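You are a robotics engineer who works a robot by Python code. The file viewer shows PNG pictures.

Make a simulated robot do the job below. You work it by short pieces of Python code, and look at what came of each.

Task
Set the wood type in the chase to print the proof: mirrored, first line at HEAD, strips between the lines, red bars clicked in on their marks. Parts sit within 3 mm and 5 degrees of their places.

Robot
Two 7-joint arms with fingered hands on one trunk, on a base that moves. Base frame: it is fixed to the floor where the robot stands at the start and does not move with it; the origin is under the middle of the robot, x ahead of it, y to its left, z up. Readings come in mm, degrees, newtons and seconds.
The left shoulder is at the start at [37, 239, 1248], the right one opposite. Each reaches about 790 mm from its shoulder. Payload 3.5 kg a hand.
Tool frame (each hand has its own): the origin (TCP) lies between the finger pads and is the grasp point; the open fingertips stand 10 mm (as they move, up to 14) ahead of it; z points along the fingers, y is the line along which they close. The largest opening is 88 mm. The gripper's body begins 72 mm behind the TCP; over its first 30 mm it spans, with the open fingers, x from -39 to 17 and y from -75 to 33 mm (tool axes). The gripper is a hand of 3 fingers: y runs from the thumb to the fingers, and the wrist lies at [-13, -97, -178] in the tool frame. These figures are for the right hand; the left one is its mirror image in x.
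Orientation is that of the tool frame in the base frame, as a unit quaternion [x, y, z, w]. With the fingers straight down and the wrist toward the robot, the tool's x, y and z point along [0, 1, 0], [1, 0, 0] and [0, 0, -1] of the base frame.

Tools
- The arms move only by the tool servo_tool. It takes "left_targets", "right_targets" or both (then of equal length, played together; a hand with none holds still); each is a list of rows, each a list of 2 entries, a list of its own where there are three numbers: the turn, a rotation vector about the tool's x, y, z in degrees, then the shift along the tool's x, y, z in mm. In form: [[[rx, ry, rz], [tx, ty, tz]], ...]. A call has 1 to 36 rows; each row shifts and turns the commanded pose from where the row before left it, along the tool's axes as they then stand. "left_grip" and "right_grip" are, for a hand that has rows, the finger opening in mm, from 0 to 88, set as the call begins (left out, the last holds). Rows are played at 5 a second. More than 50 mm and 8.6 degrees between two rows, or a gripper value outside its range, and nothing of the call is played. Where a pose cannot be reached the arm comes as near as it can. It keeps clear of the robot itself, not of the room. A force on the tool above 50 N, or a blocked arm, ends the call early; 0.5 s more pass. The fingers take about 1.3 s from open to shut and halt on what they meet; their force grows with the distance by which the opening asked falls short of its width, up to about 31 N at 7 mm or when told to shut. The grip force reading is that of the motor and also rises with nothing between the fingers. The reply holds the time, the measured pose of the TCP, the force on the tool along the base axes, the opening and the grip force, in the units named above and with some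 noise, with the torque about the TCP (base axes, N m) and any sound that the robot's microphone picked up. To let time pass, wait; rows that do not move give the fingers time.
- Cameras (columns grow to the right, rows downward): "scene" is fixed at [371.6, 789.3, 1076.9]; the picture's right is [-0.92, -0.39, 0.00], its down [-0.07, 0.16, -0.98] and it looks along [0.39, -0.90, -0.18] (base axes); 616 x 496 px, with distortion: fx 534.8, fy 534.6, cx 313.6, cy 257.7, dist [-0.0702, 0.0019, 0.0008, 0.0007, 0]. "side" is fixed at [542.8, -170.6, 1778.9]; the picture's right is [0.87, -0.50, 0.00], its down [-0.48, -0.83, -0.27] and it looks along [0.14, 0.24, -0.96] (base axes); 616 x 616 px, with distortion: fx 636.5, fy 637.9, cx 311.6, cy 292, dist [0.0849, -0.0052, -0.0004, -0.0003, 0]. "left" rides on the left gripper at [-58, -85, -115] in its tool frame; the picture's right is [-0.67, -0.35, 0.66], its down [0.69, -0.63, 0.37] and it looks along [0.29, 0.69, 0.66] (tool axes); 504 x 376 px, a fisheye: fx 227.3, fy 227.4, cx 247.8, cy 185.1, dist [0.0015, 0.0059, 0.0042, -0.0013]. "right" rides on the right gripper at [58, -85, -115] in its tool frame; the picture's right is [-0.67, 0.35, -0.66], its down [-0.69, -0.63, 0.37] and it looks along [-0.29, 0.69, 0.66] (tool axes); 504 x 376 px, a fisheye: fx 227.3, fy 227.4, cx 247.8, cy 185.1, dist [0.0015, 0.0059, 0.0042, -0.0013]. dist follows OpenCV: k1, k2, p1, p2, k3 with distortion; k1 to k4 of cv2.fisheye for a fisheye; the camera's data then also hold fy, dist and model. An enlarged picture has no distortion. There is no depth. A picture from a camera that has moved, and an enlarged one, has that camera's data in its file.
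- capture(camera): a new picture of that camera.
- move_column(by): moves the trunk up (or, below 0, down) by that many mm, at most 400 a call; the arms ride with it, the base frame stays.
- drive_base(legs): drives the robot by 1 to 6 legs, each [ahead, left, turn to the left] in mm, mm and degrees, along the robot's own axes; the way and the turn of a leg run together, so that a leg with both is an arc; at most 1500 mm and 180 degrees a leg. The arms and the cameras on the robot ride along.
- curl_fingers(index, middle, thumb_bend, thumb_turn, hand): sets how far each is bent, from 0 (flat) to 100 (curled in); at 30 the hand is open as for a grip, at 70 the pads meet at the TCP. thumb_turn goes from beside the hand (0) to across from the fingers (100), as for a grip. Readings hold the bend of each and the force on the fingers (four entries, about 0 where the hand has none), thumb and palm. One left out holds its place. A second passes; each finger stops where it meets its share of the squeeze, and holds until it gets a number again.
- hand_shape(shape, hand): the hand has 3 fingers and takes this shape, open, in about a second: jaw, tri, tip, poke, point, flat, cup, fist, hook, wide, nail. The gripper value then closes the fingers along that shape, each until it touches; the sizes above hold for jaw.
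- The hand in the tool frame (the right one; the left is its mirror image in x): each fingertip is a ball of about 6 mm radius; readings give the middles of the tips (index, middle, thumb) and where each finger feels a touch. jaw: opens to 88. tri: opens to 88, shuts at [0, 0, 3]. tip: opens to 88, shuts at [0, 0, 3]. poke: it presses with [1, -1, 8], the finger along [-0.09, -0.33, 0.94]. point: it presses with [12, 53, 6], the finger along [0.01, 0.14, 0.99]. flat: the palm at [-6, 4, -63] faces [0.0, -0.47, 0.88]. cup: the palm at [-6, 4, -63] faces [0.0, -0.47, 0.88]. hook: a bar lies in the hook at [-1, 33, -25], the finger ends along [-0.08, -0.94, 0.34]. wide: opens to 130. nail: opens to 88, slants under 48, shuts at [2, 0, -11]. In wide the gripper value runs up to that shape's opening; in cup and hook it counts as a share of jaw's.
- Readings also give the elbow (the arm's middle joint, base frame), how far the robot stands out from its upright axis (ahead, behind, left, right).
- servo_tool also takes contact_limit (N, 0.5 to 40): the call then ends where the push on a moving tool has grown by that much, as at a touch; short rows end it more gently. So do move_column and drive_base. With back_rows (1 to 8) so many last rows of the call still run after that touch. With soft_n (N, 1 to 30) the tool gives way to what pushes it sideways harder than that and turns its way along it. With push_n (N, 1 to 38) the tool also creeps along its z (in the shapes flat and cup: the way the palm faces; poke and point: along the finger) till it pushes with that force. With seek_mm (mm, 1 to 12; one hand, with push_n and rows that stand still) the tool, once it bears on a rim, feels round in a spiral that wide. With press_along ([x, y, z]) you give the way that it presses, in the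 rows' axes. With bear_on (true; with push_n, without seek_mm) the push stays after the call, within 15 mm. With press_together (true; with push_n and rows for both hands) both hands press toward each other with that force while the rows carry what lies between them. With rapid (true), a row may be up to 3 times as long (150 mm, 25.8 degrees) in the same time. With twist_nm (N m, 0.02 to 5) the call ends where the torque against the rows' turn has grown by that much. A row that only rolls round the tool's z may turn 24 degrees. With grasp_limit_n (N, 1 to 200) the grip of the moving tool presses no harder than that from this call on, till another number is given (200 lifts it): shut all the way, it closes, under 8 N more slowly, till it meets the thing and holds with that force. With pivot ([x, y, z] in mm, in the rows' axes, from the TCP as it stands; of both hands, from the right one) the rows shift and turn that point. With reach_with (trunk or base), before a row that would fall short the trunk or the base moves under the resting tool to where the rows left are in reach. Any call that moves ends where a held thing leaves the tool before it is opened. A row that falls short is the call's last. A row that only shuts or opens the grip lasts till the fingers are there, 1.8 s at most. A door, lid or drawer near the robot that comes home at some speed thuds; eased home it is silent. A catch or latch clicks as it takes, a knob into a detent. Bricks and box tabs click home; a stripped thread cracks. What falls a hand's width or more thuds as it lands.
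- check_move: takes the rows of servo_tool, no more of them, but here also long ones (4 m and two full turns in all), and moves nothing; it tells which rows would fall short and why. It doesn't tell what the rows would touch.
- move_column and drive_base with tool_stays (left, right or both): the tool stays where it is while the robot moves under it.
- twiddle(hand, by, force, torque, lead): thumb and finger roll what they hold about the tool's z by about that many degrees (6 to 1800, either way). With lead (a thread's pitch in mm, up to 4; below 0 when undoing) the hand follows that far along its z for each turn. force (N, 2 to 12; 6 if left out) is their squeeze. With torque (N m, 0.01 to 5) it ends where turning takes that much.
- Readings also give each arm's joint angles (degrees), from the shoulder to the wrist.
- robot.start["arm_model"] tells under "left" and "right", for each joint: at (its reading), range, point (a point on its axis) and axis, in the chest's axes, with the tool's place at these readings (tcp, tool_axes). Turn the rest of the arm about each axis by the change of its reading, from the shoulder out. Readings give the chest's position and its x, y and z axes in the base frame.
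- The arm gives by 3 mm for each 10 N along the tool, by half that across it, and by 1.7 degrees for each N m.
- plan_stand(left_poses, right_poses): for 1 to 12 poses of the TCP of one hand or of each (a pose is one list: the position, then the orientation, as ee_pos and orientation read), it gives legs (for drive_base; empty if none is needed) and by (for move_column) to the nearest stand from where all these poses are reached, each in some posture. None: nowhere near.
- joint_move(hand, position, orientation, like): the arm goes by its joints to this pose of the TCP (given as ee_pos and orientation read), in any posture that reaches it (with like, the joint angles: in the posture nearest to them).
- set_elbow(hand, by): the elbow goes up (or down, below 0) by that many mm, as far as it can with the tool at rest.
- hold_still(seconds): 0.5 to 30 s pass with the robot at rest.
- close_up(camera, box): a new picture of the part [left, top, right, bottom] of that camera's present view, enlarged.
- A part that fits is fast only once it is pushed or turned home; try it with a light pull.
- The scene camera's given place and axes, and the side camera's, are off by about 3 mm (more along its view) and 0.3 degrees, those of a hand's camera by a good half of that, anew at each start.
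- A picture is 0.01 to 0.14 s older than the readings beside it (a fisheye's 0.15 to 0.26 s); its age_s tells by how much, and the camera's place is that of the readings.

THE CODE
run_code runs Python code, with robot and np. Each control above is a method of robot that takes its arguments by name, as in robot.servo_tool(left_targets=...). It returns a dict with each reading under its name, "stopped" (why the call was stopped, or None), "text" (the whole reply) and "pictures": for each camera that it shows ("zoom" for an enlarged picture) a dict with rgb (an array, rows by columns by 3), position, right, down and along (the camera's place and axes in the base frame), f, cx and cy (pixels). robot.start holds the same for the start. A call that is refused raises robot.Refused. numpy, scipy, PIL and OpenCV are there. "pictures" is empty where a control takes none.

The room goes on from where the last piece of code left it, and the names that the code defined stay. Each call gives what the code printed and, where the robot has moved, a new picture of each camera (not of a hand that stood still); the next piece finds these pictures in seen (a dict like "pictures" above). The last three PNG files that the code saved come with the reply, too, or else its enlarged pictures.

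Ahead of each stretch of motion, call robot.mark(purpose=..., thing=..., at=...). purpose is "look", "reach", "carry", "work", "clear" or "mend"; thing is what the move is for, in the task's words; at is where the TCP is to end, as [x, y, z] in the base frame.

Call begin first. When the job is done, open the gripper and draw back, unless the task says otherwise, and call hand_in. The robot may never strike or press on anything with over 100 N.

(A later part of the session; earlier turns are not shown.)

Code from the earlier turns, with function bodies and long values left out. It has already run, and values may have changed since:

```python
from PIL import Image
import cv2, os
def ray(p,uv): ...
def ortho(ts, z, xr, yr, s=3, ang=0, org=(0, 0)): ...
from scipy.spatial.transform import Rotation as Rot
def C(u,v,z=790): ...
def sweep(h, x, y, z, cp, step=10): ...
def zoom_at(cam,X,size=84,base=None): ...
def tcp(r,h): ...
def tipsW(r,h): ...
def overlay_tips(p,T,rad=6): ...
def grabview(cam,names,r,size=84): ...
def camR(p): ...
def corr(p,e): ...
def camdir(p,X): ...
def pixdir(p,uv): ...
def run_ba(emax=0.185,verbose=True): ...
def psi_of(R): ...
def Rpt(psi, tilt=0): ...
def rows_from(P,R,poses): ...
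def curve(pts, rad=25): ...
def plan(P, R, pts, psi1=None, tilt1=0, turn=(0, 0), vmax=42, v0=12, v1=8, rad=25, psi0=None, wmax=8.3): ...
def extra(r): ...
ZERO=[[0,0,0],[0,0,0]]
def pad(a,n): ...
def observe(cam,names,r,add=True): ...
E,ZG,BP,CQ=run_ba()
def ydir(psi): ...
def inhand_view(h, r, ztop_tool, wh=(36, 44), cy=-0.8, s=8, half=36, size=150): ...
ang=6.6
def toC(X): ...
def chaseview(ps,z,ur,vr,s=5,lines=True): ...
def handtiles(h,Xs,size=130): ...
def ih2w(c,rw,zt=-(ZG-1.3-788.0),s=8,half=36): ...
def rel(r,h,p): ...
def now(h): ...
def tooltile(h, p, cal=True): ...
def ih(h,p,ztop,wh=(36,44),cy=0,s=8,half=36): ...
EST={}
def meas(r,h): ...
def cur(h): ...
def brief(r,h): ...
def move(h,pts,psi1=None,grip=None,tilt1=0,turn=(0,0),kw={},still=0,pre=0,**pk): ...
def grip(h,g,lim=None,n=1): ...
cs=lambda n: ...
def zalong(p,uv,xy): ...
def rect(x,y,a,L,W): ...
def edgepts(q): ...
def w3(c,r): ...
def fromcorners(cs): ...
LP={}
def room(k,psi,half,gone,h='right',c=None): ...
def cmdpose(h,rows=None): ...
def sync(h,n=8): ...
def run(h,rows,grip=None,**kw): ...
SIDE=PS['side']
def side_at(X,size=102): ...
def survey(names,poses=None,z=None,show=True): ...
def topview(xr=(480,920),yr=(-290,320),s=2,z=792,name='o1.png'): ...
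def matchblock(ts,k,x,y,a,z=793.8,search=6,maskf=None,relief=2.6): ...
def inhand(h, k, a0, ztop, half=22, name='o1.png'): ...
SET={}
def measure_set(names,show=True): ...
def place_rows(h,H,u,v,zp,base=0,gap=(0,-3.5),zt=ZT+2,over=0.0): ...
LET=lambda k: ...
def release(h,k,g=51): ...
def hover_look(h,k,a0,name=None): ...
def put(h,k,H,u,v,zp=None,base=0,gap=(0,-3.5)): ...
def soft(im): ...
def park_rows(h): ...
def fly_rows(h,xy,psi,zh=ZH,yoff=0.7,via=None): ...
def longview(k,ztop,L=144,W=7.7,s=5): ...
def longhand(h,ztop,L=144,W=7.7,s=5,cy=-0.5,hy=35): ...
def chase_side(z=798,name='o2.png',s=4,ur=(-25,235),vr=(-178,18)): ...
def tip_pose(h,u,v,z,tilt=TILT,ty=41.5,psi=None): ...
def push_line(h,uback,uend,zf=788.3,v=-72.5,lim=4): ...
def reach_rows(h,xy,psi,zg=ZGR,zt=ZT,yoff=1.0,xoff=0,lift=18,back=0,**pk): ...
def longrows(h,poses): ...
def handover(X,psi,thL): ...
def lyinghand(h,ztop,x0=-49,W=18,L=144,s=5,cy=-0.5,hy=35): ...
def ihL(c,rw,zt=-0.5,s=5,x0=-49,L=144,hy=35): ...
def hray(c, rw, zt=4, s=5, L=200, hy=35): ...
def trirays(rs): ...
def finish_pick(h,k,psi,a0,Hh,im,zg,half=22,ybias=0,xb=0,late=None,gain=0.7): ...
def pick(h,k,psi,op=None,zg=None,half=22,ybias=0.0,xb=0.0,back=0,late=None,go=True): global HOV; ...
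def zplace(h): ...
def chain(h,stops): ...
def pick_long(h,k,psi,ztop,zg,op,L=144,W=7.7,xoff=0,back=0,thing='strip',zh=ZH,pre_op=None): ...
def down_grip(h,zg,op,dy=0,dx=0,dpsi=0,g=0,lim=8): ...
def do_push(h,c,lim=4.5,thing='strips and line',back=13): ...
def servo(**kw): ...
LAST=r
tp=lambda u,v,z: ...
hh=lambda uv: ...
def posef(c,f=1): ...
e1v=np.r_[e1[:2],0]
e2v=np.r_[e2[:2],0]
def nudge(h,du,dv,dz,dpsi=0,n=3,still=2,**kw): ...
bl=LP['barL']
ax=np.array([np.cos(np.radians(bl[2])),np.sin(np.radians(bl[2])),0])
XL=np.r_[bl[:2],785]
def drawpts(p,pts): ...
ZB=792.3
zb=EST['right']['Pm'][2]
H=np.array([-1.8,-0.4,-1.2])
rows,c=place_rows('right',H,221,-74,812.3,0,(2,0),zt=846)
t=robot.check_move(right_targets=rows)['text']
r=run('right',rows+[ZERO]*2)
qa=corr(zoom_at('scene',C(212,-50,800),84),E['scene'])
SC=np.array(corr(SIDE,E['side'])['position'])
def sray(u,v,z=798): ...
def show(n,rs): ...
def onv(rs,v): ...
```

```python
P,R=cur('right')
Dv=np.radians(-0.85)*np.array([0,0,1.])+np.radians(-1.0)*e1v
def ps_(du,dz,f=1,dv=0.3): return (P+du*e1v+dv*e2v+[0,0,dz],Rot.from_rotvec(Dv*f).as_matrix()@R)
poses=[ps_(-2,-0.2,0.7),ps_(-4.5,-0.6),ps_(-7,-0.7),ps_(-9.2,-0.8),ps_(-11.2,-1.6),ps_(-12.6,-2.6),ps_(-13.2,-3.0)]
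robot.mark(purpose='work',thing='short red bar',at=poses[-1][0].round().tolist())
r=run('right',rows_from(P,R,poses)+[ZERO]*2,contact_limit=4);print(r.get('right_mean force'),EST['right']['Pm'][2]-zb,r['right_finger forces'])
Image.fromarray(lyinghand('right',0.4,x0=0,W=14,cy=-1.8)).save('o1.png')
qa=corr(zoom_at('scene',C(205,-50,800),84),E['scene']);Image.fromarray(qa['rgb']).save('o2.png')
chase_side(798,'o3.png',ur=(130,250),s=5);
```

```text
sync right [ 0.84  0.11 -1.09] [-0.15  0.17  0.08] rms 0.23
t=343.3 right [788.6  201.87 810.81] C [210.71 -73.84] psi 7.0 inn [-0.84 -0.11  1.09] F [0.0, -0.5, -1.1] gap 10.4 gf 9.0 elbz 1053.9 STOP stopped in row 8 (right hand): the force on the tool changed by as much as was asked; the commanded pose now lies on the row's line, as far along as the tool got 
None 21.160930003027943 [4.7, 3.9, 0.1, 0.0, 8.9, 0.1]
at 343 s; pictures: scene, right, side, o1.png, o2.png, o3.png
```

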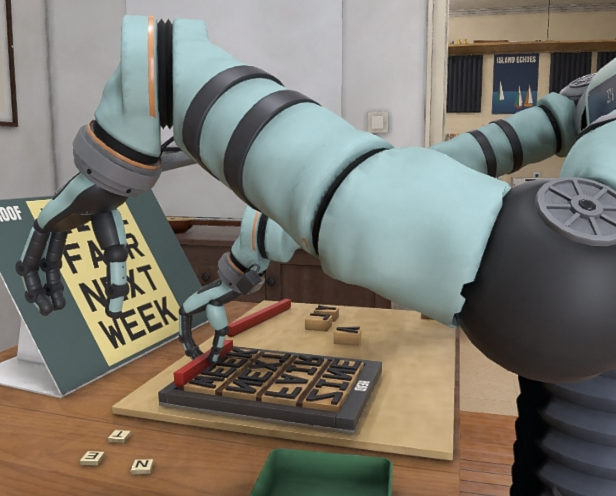

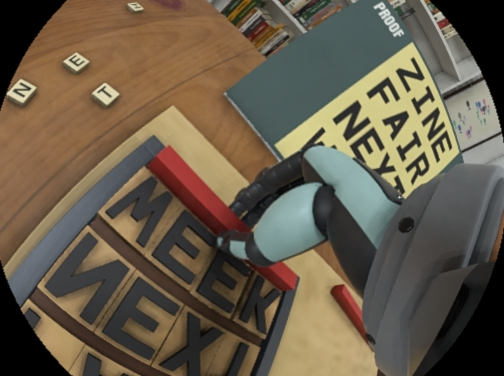

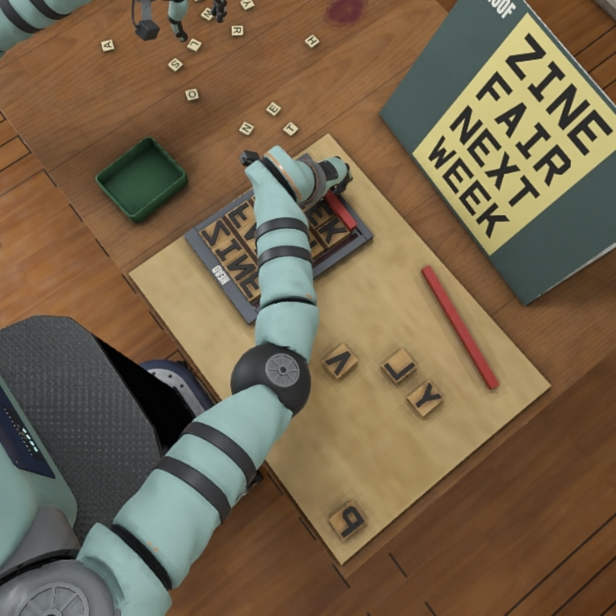

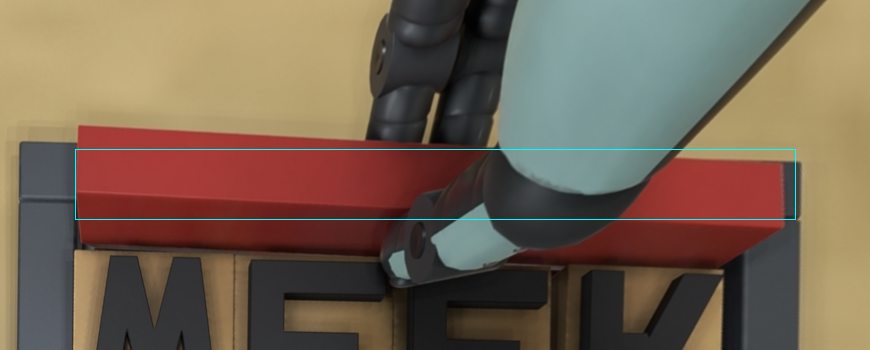

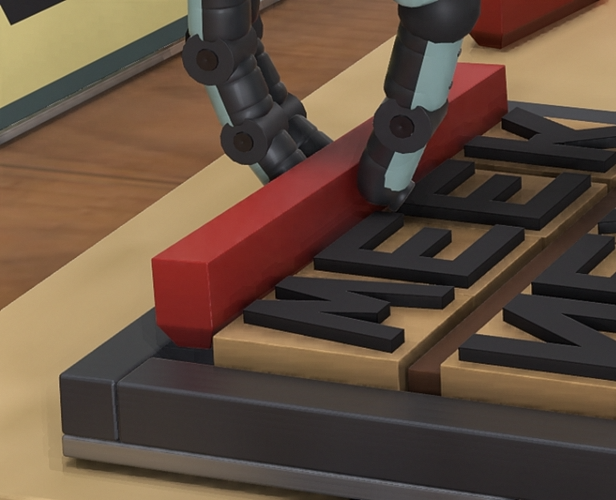

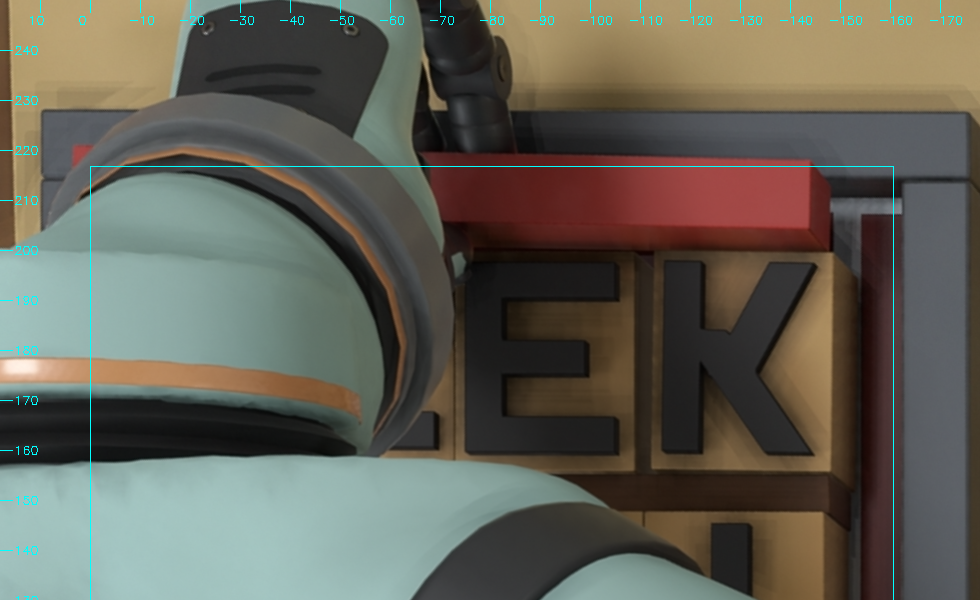

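```python
show('L foot top',[ray(qa,(152,260)),sray(221,3.5)])
show('R head top',[ray(qa,(505,66)),sray(204.7,-143.8)])
show('R foot top',[ray(qa,(459,63)),sray(218,-143.8)])
for p_ in[(152,260),(208,264),(156,325),(211,332)]:print(p_,onv(ray(qa,p_),-3))
for p_ in[(175,345),(200,348)]:print(p_,onv(ray(qa,p_),-6))
print('W top corner',onv(ray(qa,(214,336)),-0.6),'wall',onv(ray(qa,(118,381)),10))
print(tipsW(LAST,'right')[:,2])
Image.fromarray(zoom_at('scene',C(208,-5,798),36)['rgb']).save('o1.png')
Image.fromarray(zoom_at('scene',C(200,-74,805),36)['rgb']).save('o2.png')
```

```text
L foot top [216.4  -3.1] 813.3 [0.03, 0.03]
R head top [ 200.9 -147.5] 811.3 [0.03, 0.03]
R foot top [ 214.  -147.4] 810.9 [0.09, 0.09]
(152, 260) [216.4  -3.  813.4]
(208, 264) [202.8  -3.  814. ]
(156, 325) [216.2  -3.  798.6]
(211, 332) [202.8  -3.  798.6]
(175, 345) [213.6  -6.  793. ]
(200, 348) [207.5  -6.  793.1]
W top corner [200.7  -0.6 798.9] wall [217.9  10.  791.1]
[808.38 807.9  810.24]
at 343 s; pictures: o1.png, o2.png
```

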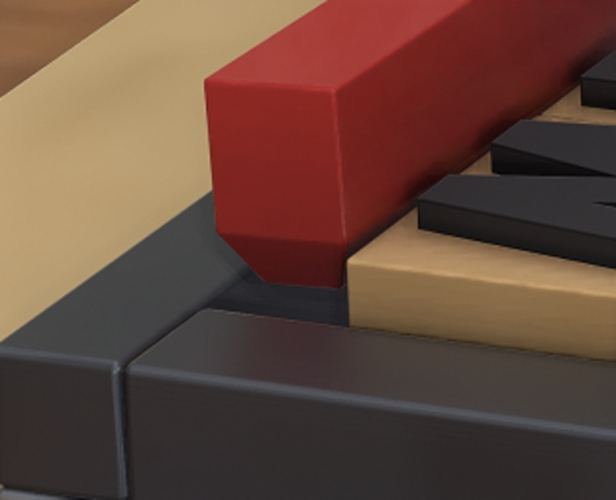

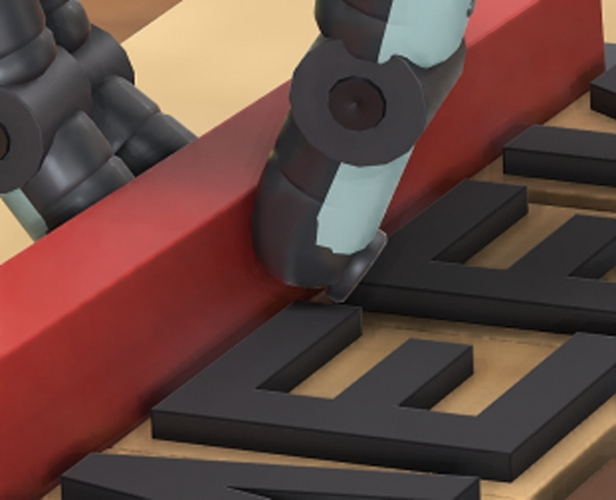

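```python
robot.mark(purpose='carry',thing='short red bar',at=C(210.5,-72.2,810).round().tolist())
r=nudge('right',-0.2,1.7,-0.5,0.6,n=2,still=2,grasp_limit_n=2.5);print(r['right_finger forces'])
Image.fromarray(lyinghand('right',0.4,x0=0,W=14,cy=-1.8)).save('o1.png')
chase_side(798,'o3.png',ur=(130,250),s=5);
Image.fromarray(zoom_at('scene',C(205,-50,800),84)['rgb']).save('o2.png')
```

```text
t=344.6 right [788.2  203.53 810.31] C [210.51 -72.14] psi 7.6 inn [ 0.8  -0.41  1.23] F [1.5, -2.0, 1.2] gap 11.4 gf 2.0 elbz 1053.8  
  mean F [1.37, -1.72, 1.99]
[2.1, 1.9, 0.1, 0.0, 8.0, 0.0]
at 345 s; pictures: scene, side, o1.png, o3.png, o2.png
```

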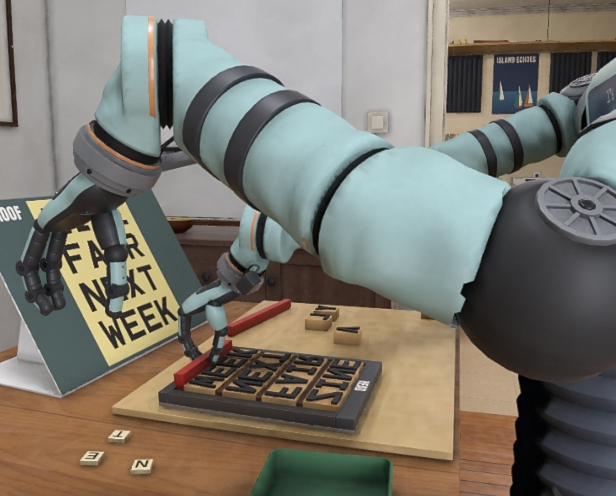

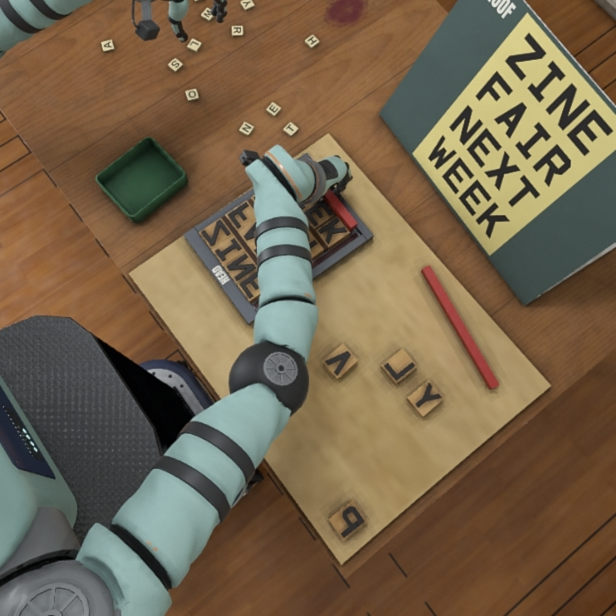

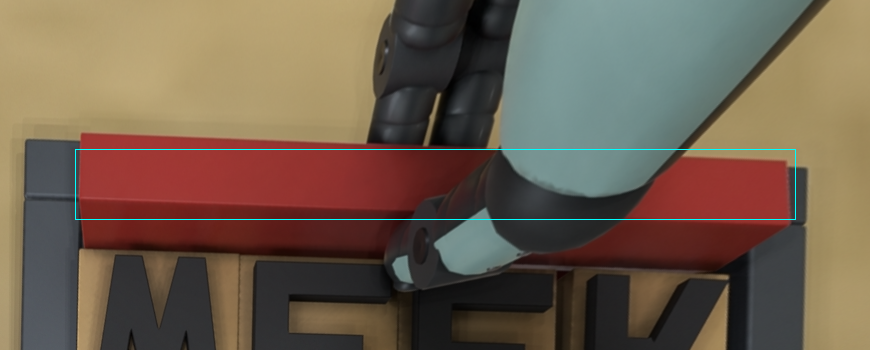

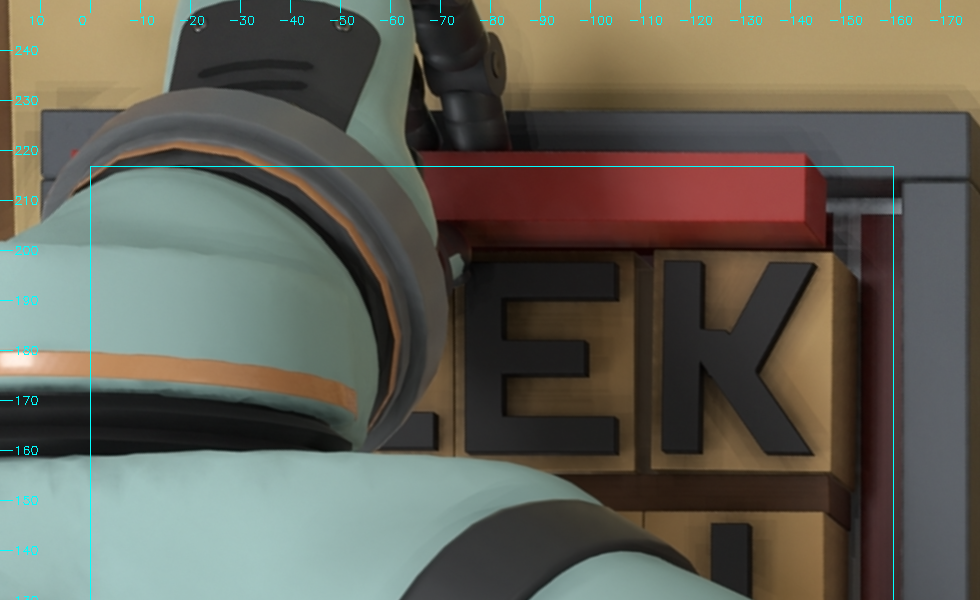

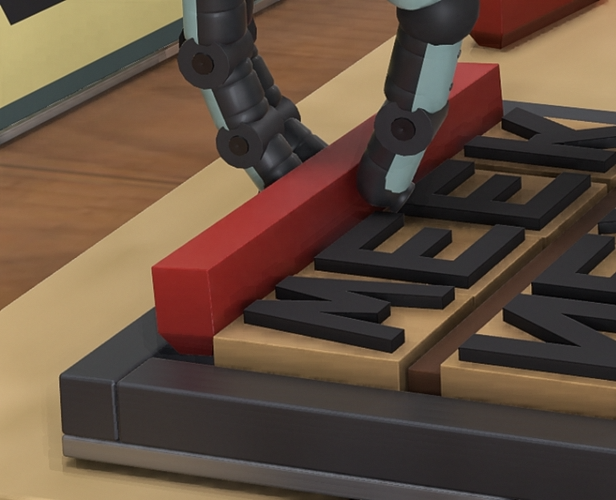

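```python
robot.mark(purpose='clear',thing='short red bar',at=(cur('right')[0]+[0,0,3]).round().tolist())
P,R=cur('right')
r=run('right',rows_from(P,R,[(P+[0,0,1.5],R),(P+[0,0,3],R)])+[ZERO]*2,grip=22,grasp_limit_n=10);print(r['right_finger forces']);print([l for l in r['text'].split('\n') if 'sound' in l or 'click' in l or 'heard' in l])
Image.fromarray(lyinghand('right',-14,x0=0,W=14,cy=-1.8)).save('o1.png')
chase_side(798,'o3.png',ur=(130,250),s=5);
qa=corr(zoom_at('scene',C(205,-50,800),84),E['scene']);Image.fromarray(qa['rgb']).save('o2.png')
```

```text
t=345.8 right [788.2  203.53 813.31] C [210.51 -72.14] psi 7.6 inn [-0.11  0.12 -0.25] F [0.0, 0.5, 0.4] gap 21.7 gf 0.0 elbz 1053.4  
[0.0, 0.1, 0.0, 0.0, 0.0, 0.0]
[]
at 346 s; pictures: scene, right, side, o1.png, o3.png, o2.png
```

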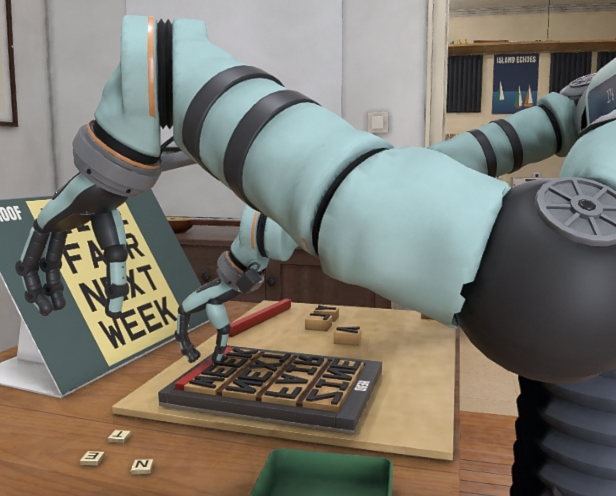

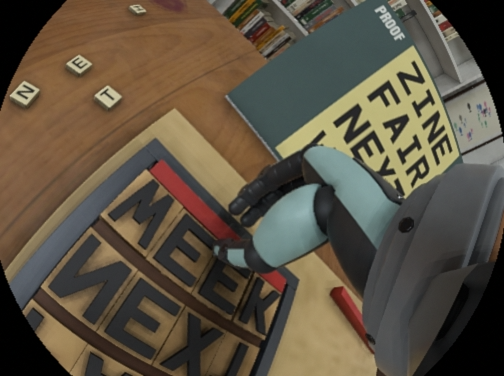

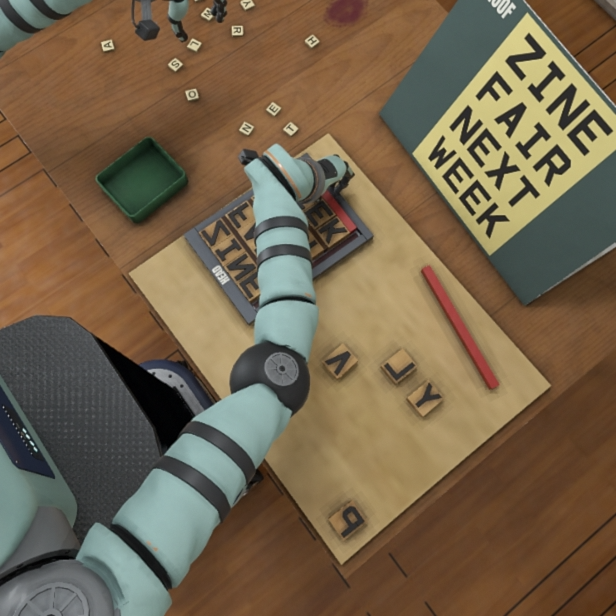

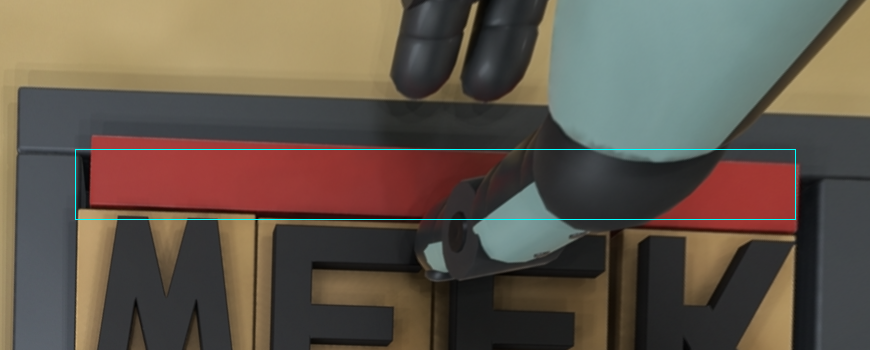

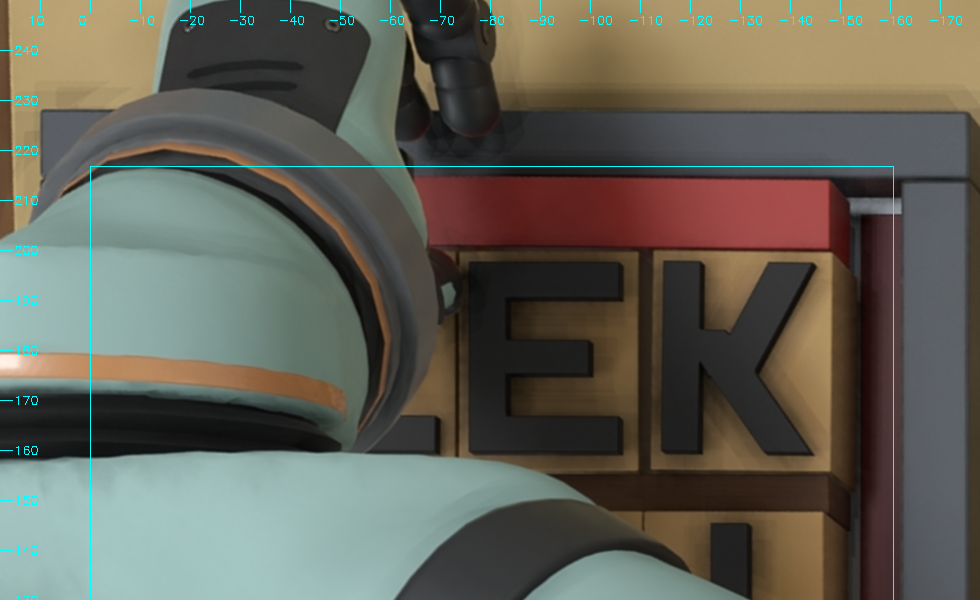

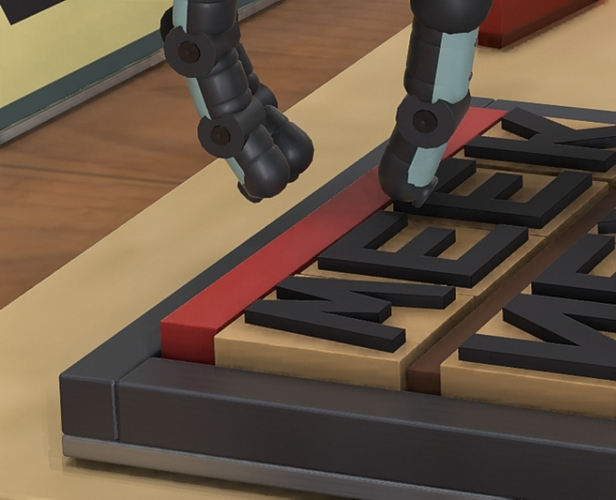

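```python
print(r['text']);print(r.keys())
for p_ in[(161,320),(214,329)]:print(p_,onv(ray(qa,p_),-3.6))
print('W top corner',onv(ray(qa,(215,336)),-0.6))
qz=corr(zoom_at('scene',C(205,-5,796),36),E['scene']);Image.fromarray(qz['rgb']).save('o1.png')
qy=corr(zoom_at('scene',C(205,-145,796),36),E['scene']);Image.fromarray(qy['rgb']).save('o2.png')
qh=zoom_at('right',C(205,-5,796),60);Image.fromarray(qh['rgb']).save('o3.png')
```

```text
time: 345.8
left_ee_pos: [721.8, 469.9, 959.8]
left_orientation: [0.667, 0.745, 0.002, 0.001]
left_ft_force: [0.0, -0.5, -0.3]
left_mean force: [-0.19, 0.51, -0.06]
left_torque: [0.0, -0.02, 0.01]
left_finger_gap: 48.9
left_grasp_force: 0.0
left_shape: jaw
left_bend: [48.0, 48.0, 48.0, 100.0]
left_finger forces: [0.0, 0.1, 0.0, 0.1, 0.0, 0.0]
left_fingertips: [[-4.8, 29.9, 3.6], [9.2, 30.1, 2.8], [-0.2, -31.9, 3.2]]
left_joint angles: [39.3, 55.3, -8.5, 98.1, 78.2, -98.5, 52.7]
left_elbow: [363.7, 527.6, 1025.0]
right_ee_pos: [788.6, 204.2, 812.7]
right_orientation: [0.659, 0.753, -0.008, 0.005]
right_ft_force: [0.0, 0.5, 0.4]
right_mean force: [-0.05, 0.02, 0.08]
right_torque: [-0.01, 0.0, 0.03]
right_finger_gap: 21.7
right_grasp_force: 0.0
right_shape: jaw
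right_bend: [60.0, 60.0, 60.0, 100.0]
right_finger forces: [0.0, 0.1, 0.0, 0.0, 0.0, 0.0]
right_fingertips: [[4.4, 16.1, 4.3], [-9.3, 17.6, 2.8], [0.1, -18.1, 2.5]]
right_joint angles: [79.3, 1.8, -70.1, 46.1, 55.1, -75.2, 89.9]
right_elbow: [548.5, -66.0, 1053.4]
right joints allow a turn about the tool's z of: [20.0, -60.0]
trunk travel left (down, up): [-231.0, 223.0]
robot x, y, heading: [195.6, 45.5, 6.6]
stands out: [655.0, 248.0, 541.0, 309.0]
chest position: [209.8, 46.5, 1155.1]
chest axes: [[0.9844, 0.1116, -0.1361], [-0.1129, 0.9936, -0.0018], [0.135, 0.0171, 0.9907]]
dict_keys(['stopped', 'text', 'time', 'left_ee_pos', 'left_orientation', 'left_ft_force', 'left_mean force', 'left_torque', 'left_finger_gap', 'left_grasp_force', 'left_shape', 'left_bend', 'left_finger forces', 'left_fingertips', 'left_joint angles', 'left_elbow', 'right_ee_pos', 'right_orientation', 'right_ft_force', 'right_mean force', 'right_torque', 'right_finger_gap', 'right_grasp_force', 'right_shape', 'right_bend', 'right_finger forces', 'right_fingertips', 'right_joint angles', 'right_elbow', "right joints allow a turn about the tool's z of", 'trunk travel left (down, up)', 'robot x, y, heading', 'stands out', 'chest position', 'chest axes', 'pictures'])
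(161, 320) [215.3  -3.6 799.6]
(214, 329) [202.4  -3.6 799.1]
W top corner [200.4  -0.6 799. ]
at 346 s; pictures: o1.png, o2.png, o3.png
```

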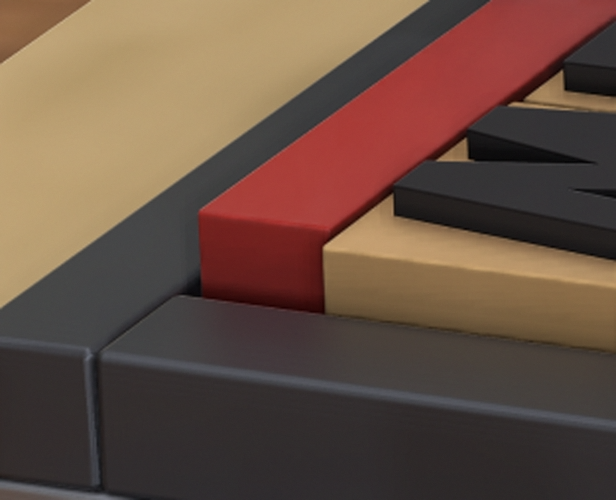

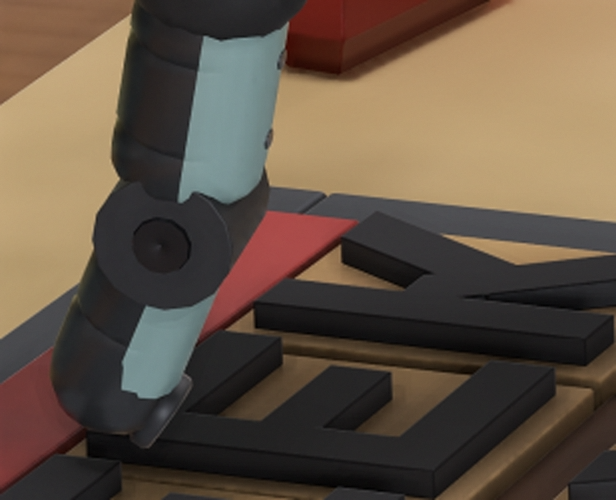

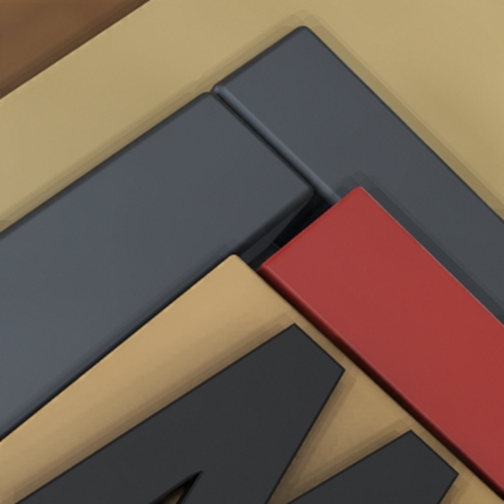

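```python
ims=[]
s_=20
for X_ in(XL-108*ax,XL+108*ax):
    X_=X_*[1,1,0]+[0,0,792.3];p_=side_at(X_,40)
    im=ortho([p_],792.3,(-10,10),(-12,12),s_,bl[2],X_[:2]).copy();cv2.line(im,(0,200),(480,200),(0,255,255),1);cv2.line(im,(240,0),(240,400),(0,255,255),1);ims.append(im)
ims2=[]
for u_ in(0,216):
    X_=C(u_,-154,792.3);p_=side_at(X_,40)
    im=ortho([p_],792.3,(-10,10),(-12,12),s_,ang,X_[:2]).copy();cv2.line(im,(0,200),(480,200),(0,255,255),1);cv2.line(im,(240,0),(240,400),(0,255,255),1);ims2.append(im)
Image.fromarray(np.vstack([np.hstack(ims),np.hstack(ims2)])).save('o1.png')
```

```text
at 346 s; pictures: o1.png
```

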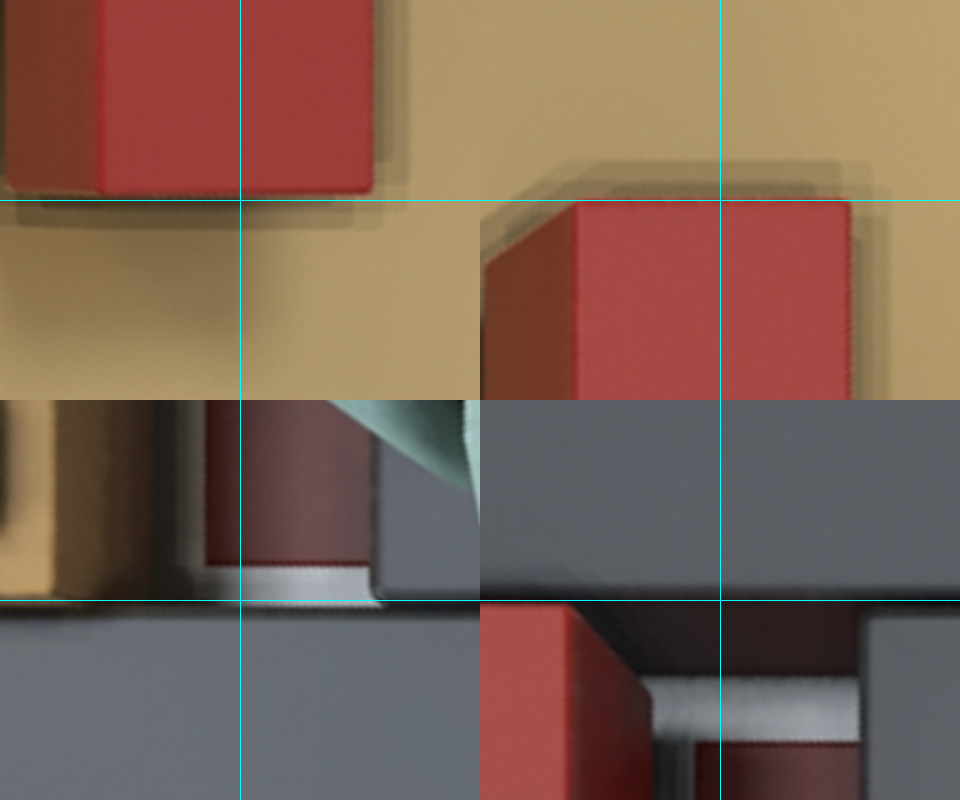

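```python
LP['barL']=np.array([857.9,-91.9,86.7])
pick_long('right','barL',-3.3+1.3,ZB,792,26,L=215.5,W=13.7,thing='long red bar')
def barhand(h,ztop,L=215.5,W=13.7,s=5,cy=-0.7,hy=30,x0=0):
    P,R=cur(h);base=robot.capture(camera=h)['pictures'][h]
    qs=[tooltile(h,zoom_at(h,P+R@np.array([x0+d,0,-ztop]),130,base)) for d in(-100,-45,5,50,95)]
    im=ortho(qs,ztop,(-hy,hy),(x0-L/2-15,x0+L/2+15),s).copy()
    cv2.rectangle(im,(int(15*s),int((hy-cy-W/2)*s)),(int((15+L)*s),int((hy-cy+W/2)*s)),(0,255,255),1);return im
Image.fromarray(barhand('right',ZB-EST['right']['Pm'][2])).save('o1.png')
SET['K']=np.array([178,-130.3,0.]);measure_set(['W','E3','E2','K']);chase_side(798,'o3.png');
```

```text
t=349.1 right [858.6  -91.92 816.  ] C [ 246.48 -373.73] psi -2.0 inn [0.42 1.75 0.72] F [-0.4, 0.1, 0.4] gap 22.0 gf 0.1 elbz 1054.7  
  in chase W:[179.3, -18.5, 0.1]/0.18 E3:[178.3, -54.7, -0.5]/0.13 E2:[178.2, -91.3, -0.1]/0.13 K:[178.1, -129.8, -0.7]/0.17
at 349 s; pictures: scene, right, side, o1.png, o3.png
```

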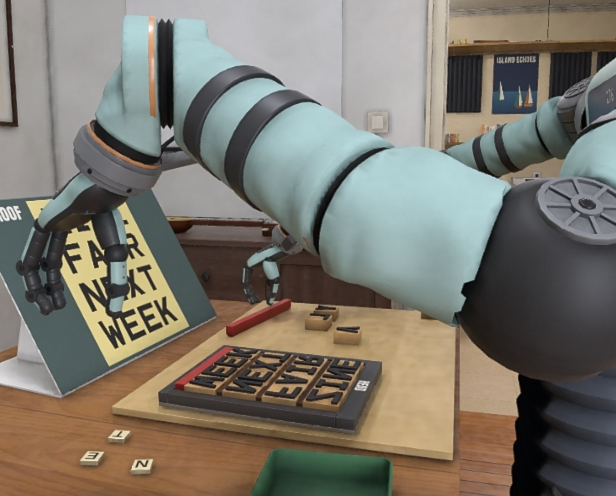

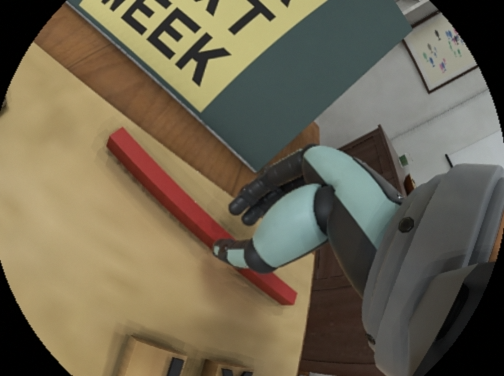

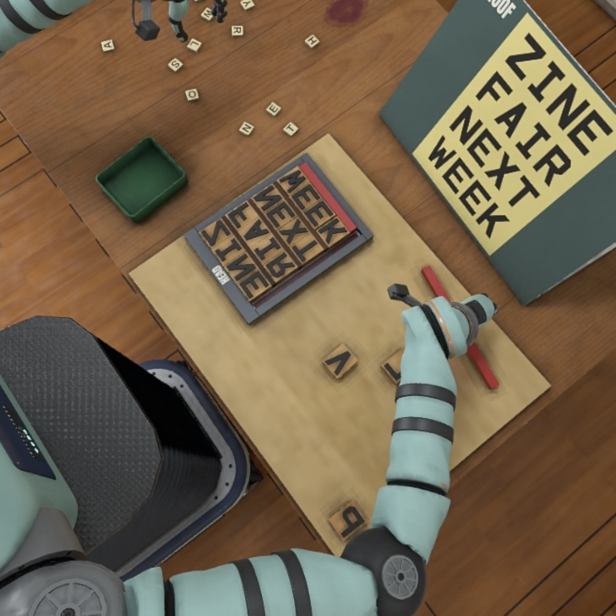

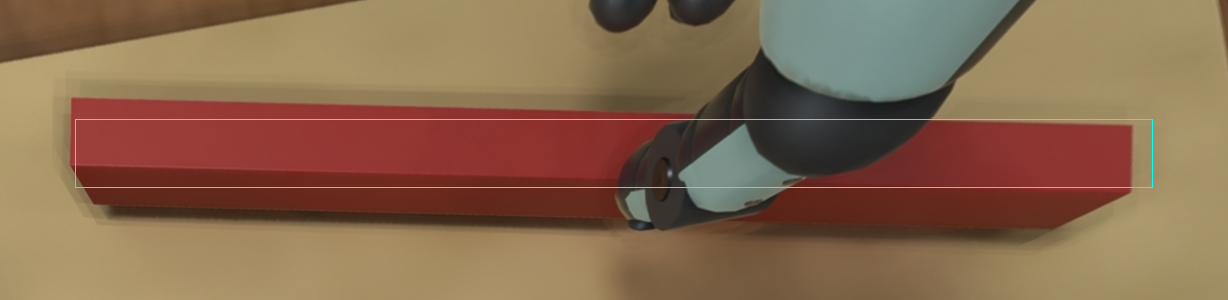

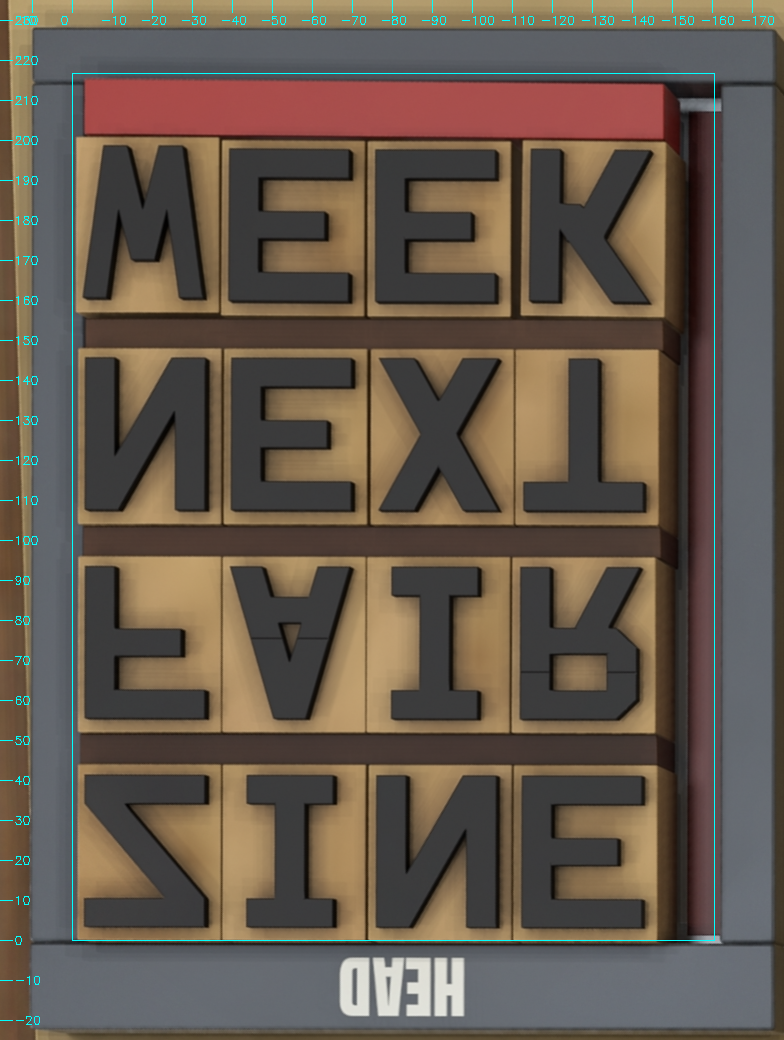

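```python
r=down_grip('right',789.9,27,dy=2.5,dx=1.8,g=0,lim=10)
zb=EST['right']['Pm'][2]
Image.fromarray(barhand('right',ZB-zb)).save('o1.png')
Image.fromarray(zoom_at('scene',cur('right')[0],60)['rgb']).save('o2.png')
```

```text
t=350.3 right [861.16 -90.21 789.9 ] C [ 249.22 -372.32] psi -2.0 inn [ 0.53 -0.31 -0.59] F [0.9, 1.4, -0.1] gap 27.2 gf 0.0 elbz 1045.8  
t=351.6 right [861.16 -90.21 789.9 ] C [ 249.22 -372.32] psi -2.0 inn [ 0.54 -0.14 -0.65] F [0.4, -0.4, 0.0] gap 8.3 gf 10.1 elbz 1045.8  
   fingers [6.2, 1.8, 0.0, 0.0, 7.7, 0.0]
[[5.7, 8.7, 4.3], [-9.6, 8.7, 2.7], [-0.7, -12.8, 3.0]] [861.7  -90.35 789.25]
at 352 s; pictures: scene, right, side, o1.png, o2.png
```

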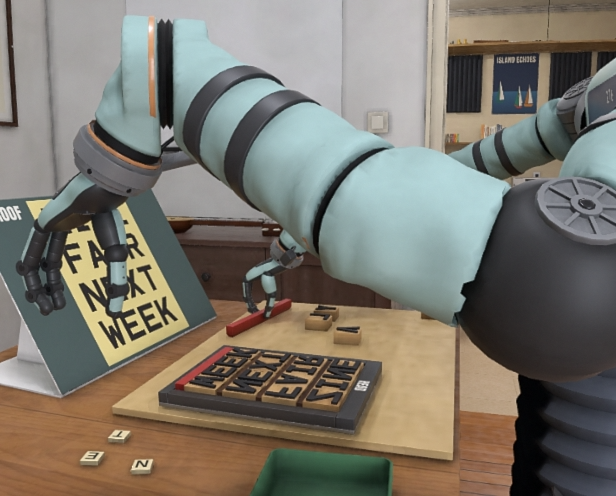

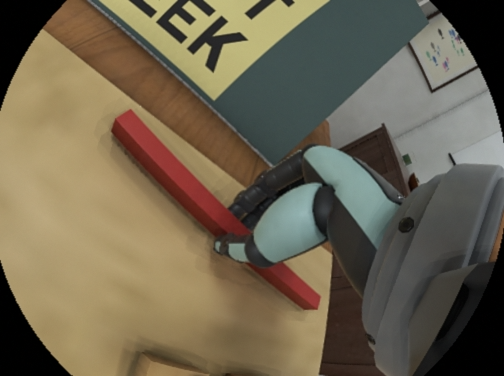

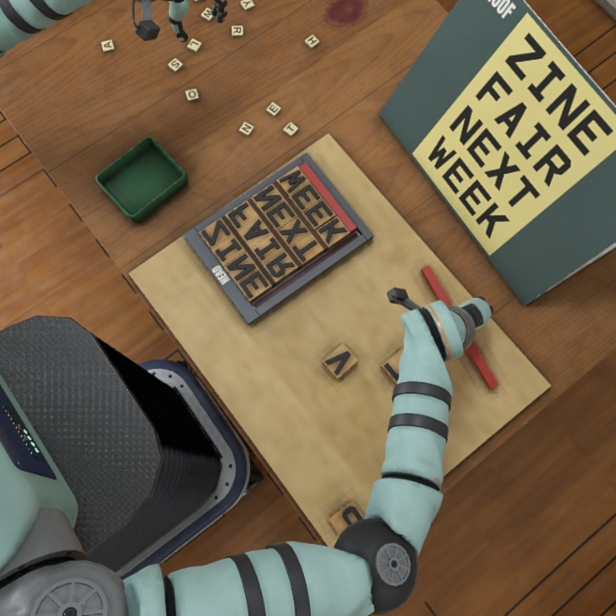

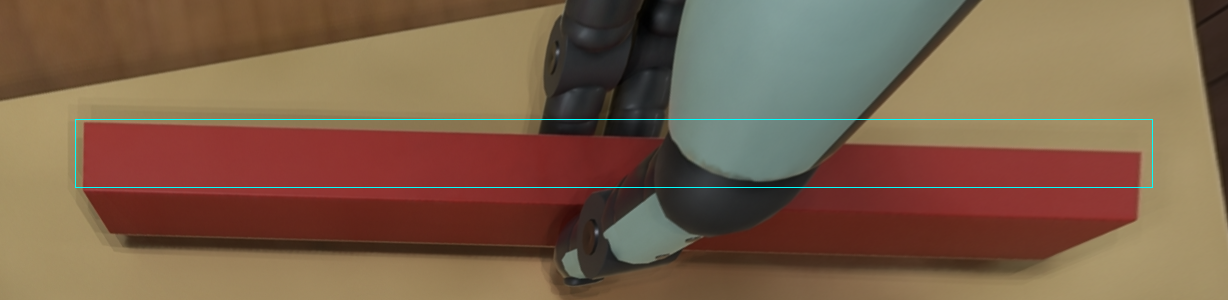

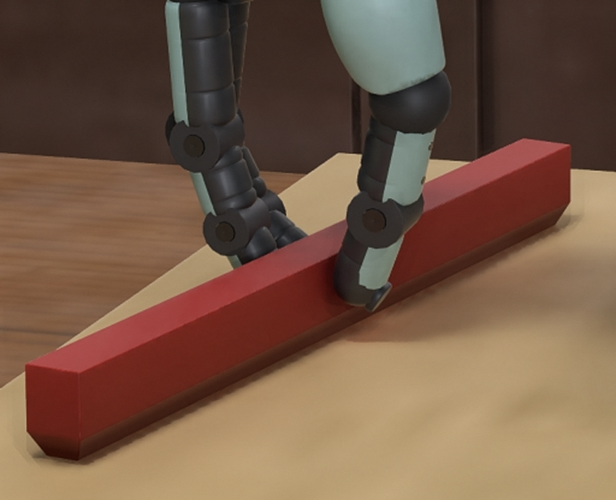

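```python
H=np.array([-2.6,-0.8,-1.6])
rows,c=place_rows('right',H,109,-159,816.5,90,(0,-2),zt=848)
t=robot.check_move(right_targets=rows)['text'];assert t.startswith('every'),t
robot.mark(purpose='carry',thing='long red bar',at=C(108,-151,811).round().tolist())
r=run('right',rows+[ZERO]*2);print(r['right_mean force'],EST['right']['Pm'][2]-zb,r['right_finger forces'])
Image.fromarray(barhand('right',0.7,cy=-2.6,x0=-0.8)).save('o1.png')
qa=corr(zoom_at('scene',C(108,-158,805),180),E['scene']);Image.fromarray(qa['rgb']).save('o2.png')
chase_side(798,'o3.png',ur=(-25,240),vr=(-190,-90),s=4);
```

```text
t=355.6 right [696.19 108.04 816.5 ] C [ 108.13 -156.42] psi 98.2 inn [ 1.3   1.1  -0.18] F [0.5, 0.2, -1.4] gap 7.2 gf 10.0 elbz 1036.6  
[0.33, -0.08, -1.72] 27.065294344844006 [6.9, 2.9, 0.0, 0.0, 9.7, 0.0]
at 356 s; pictures: scene, right, side, o1.png, o2.png, o3.png
```

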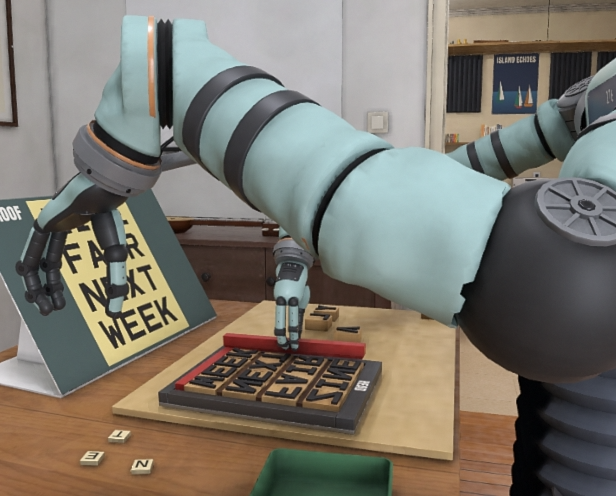

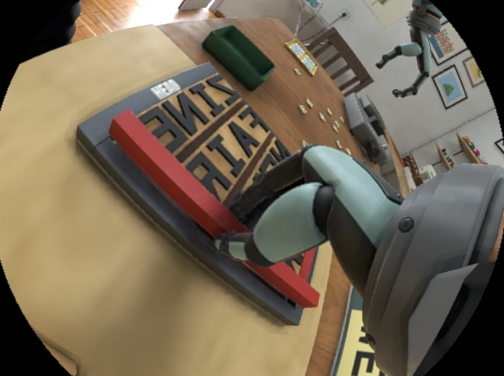

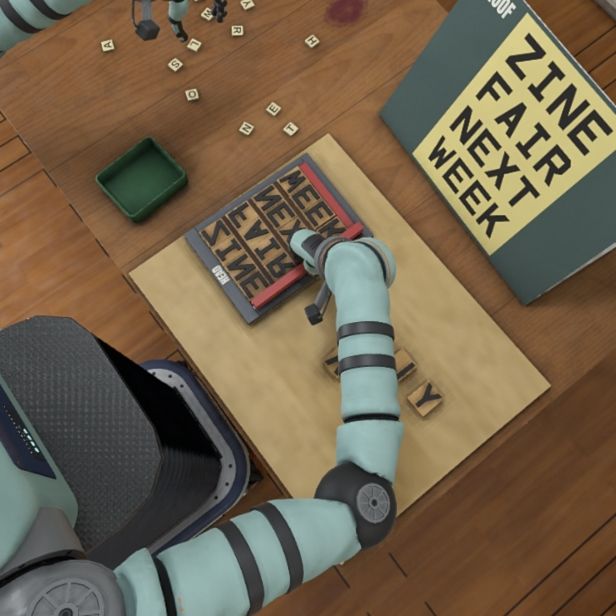

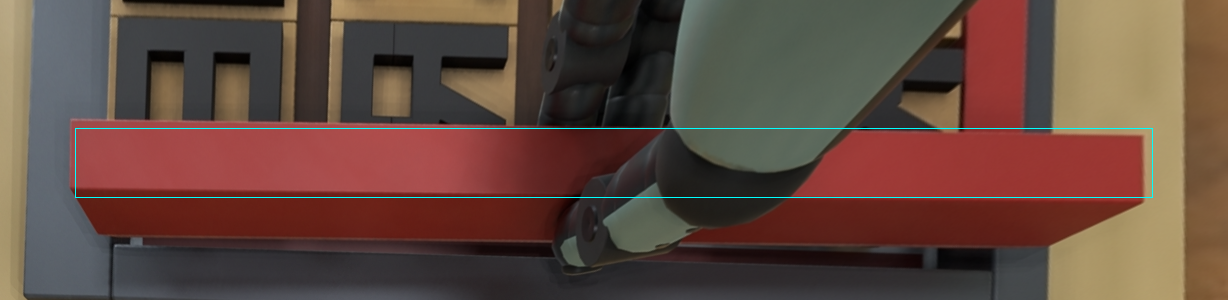

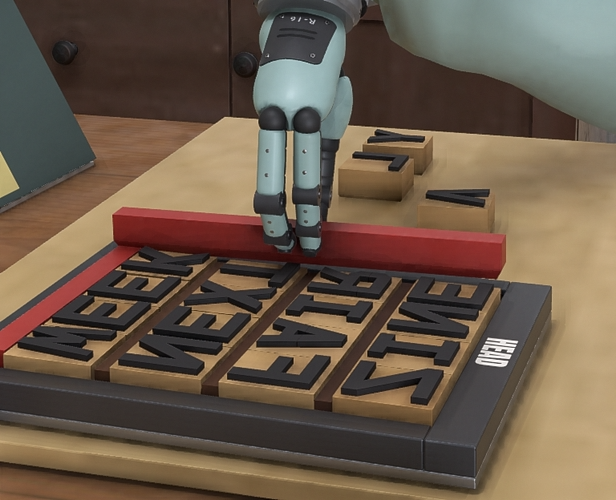

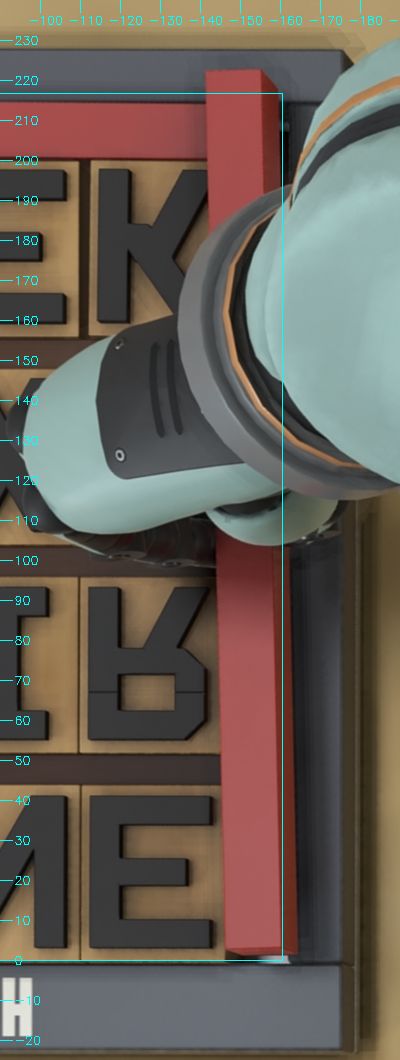

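```python
def endviews(z=817,v=-155):
    global qF,qH,sF,sH
    qF=corr(zoom_at('scene',C(212,v+5,z-8),36),E['scene']);qH=corr(zoom_at('scene',C(4,v+5,z-8),36),E['scene'])
    sF=side_at(C(216,v,z-8),36);sH=side_at(C(0,v,z-8),36)
    Image.fromarray(np.vstack([np.hstack([qF['rgb'],qH['rgb']]),np.hstack([sF['rgb'],sH['rgb']])])).save('o1.png')
endviews()
```

```text
at 356 s; pictures: o1.png
```

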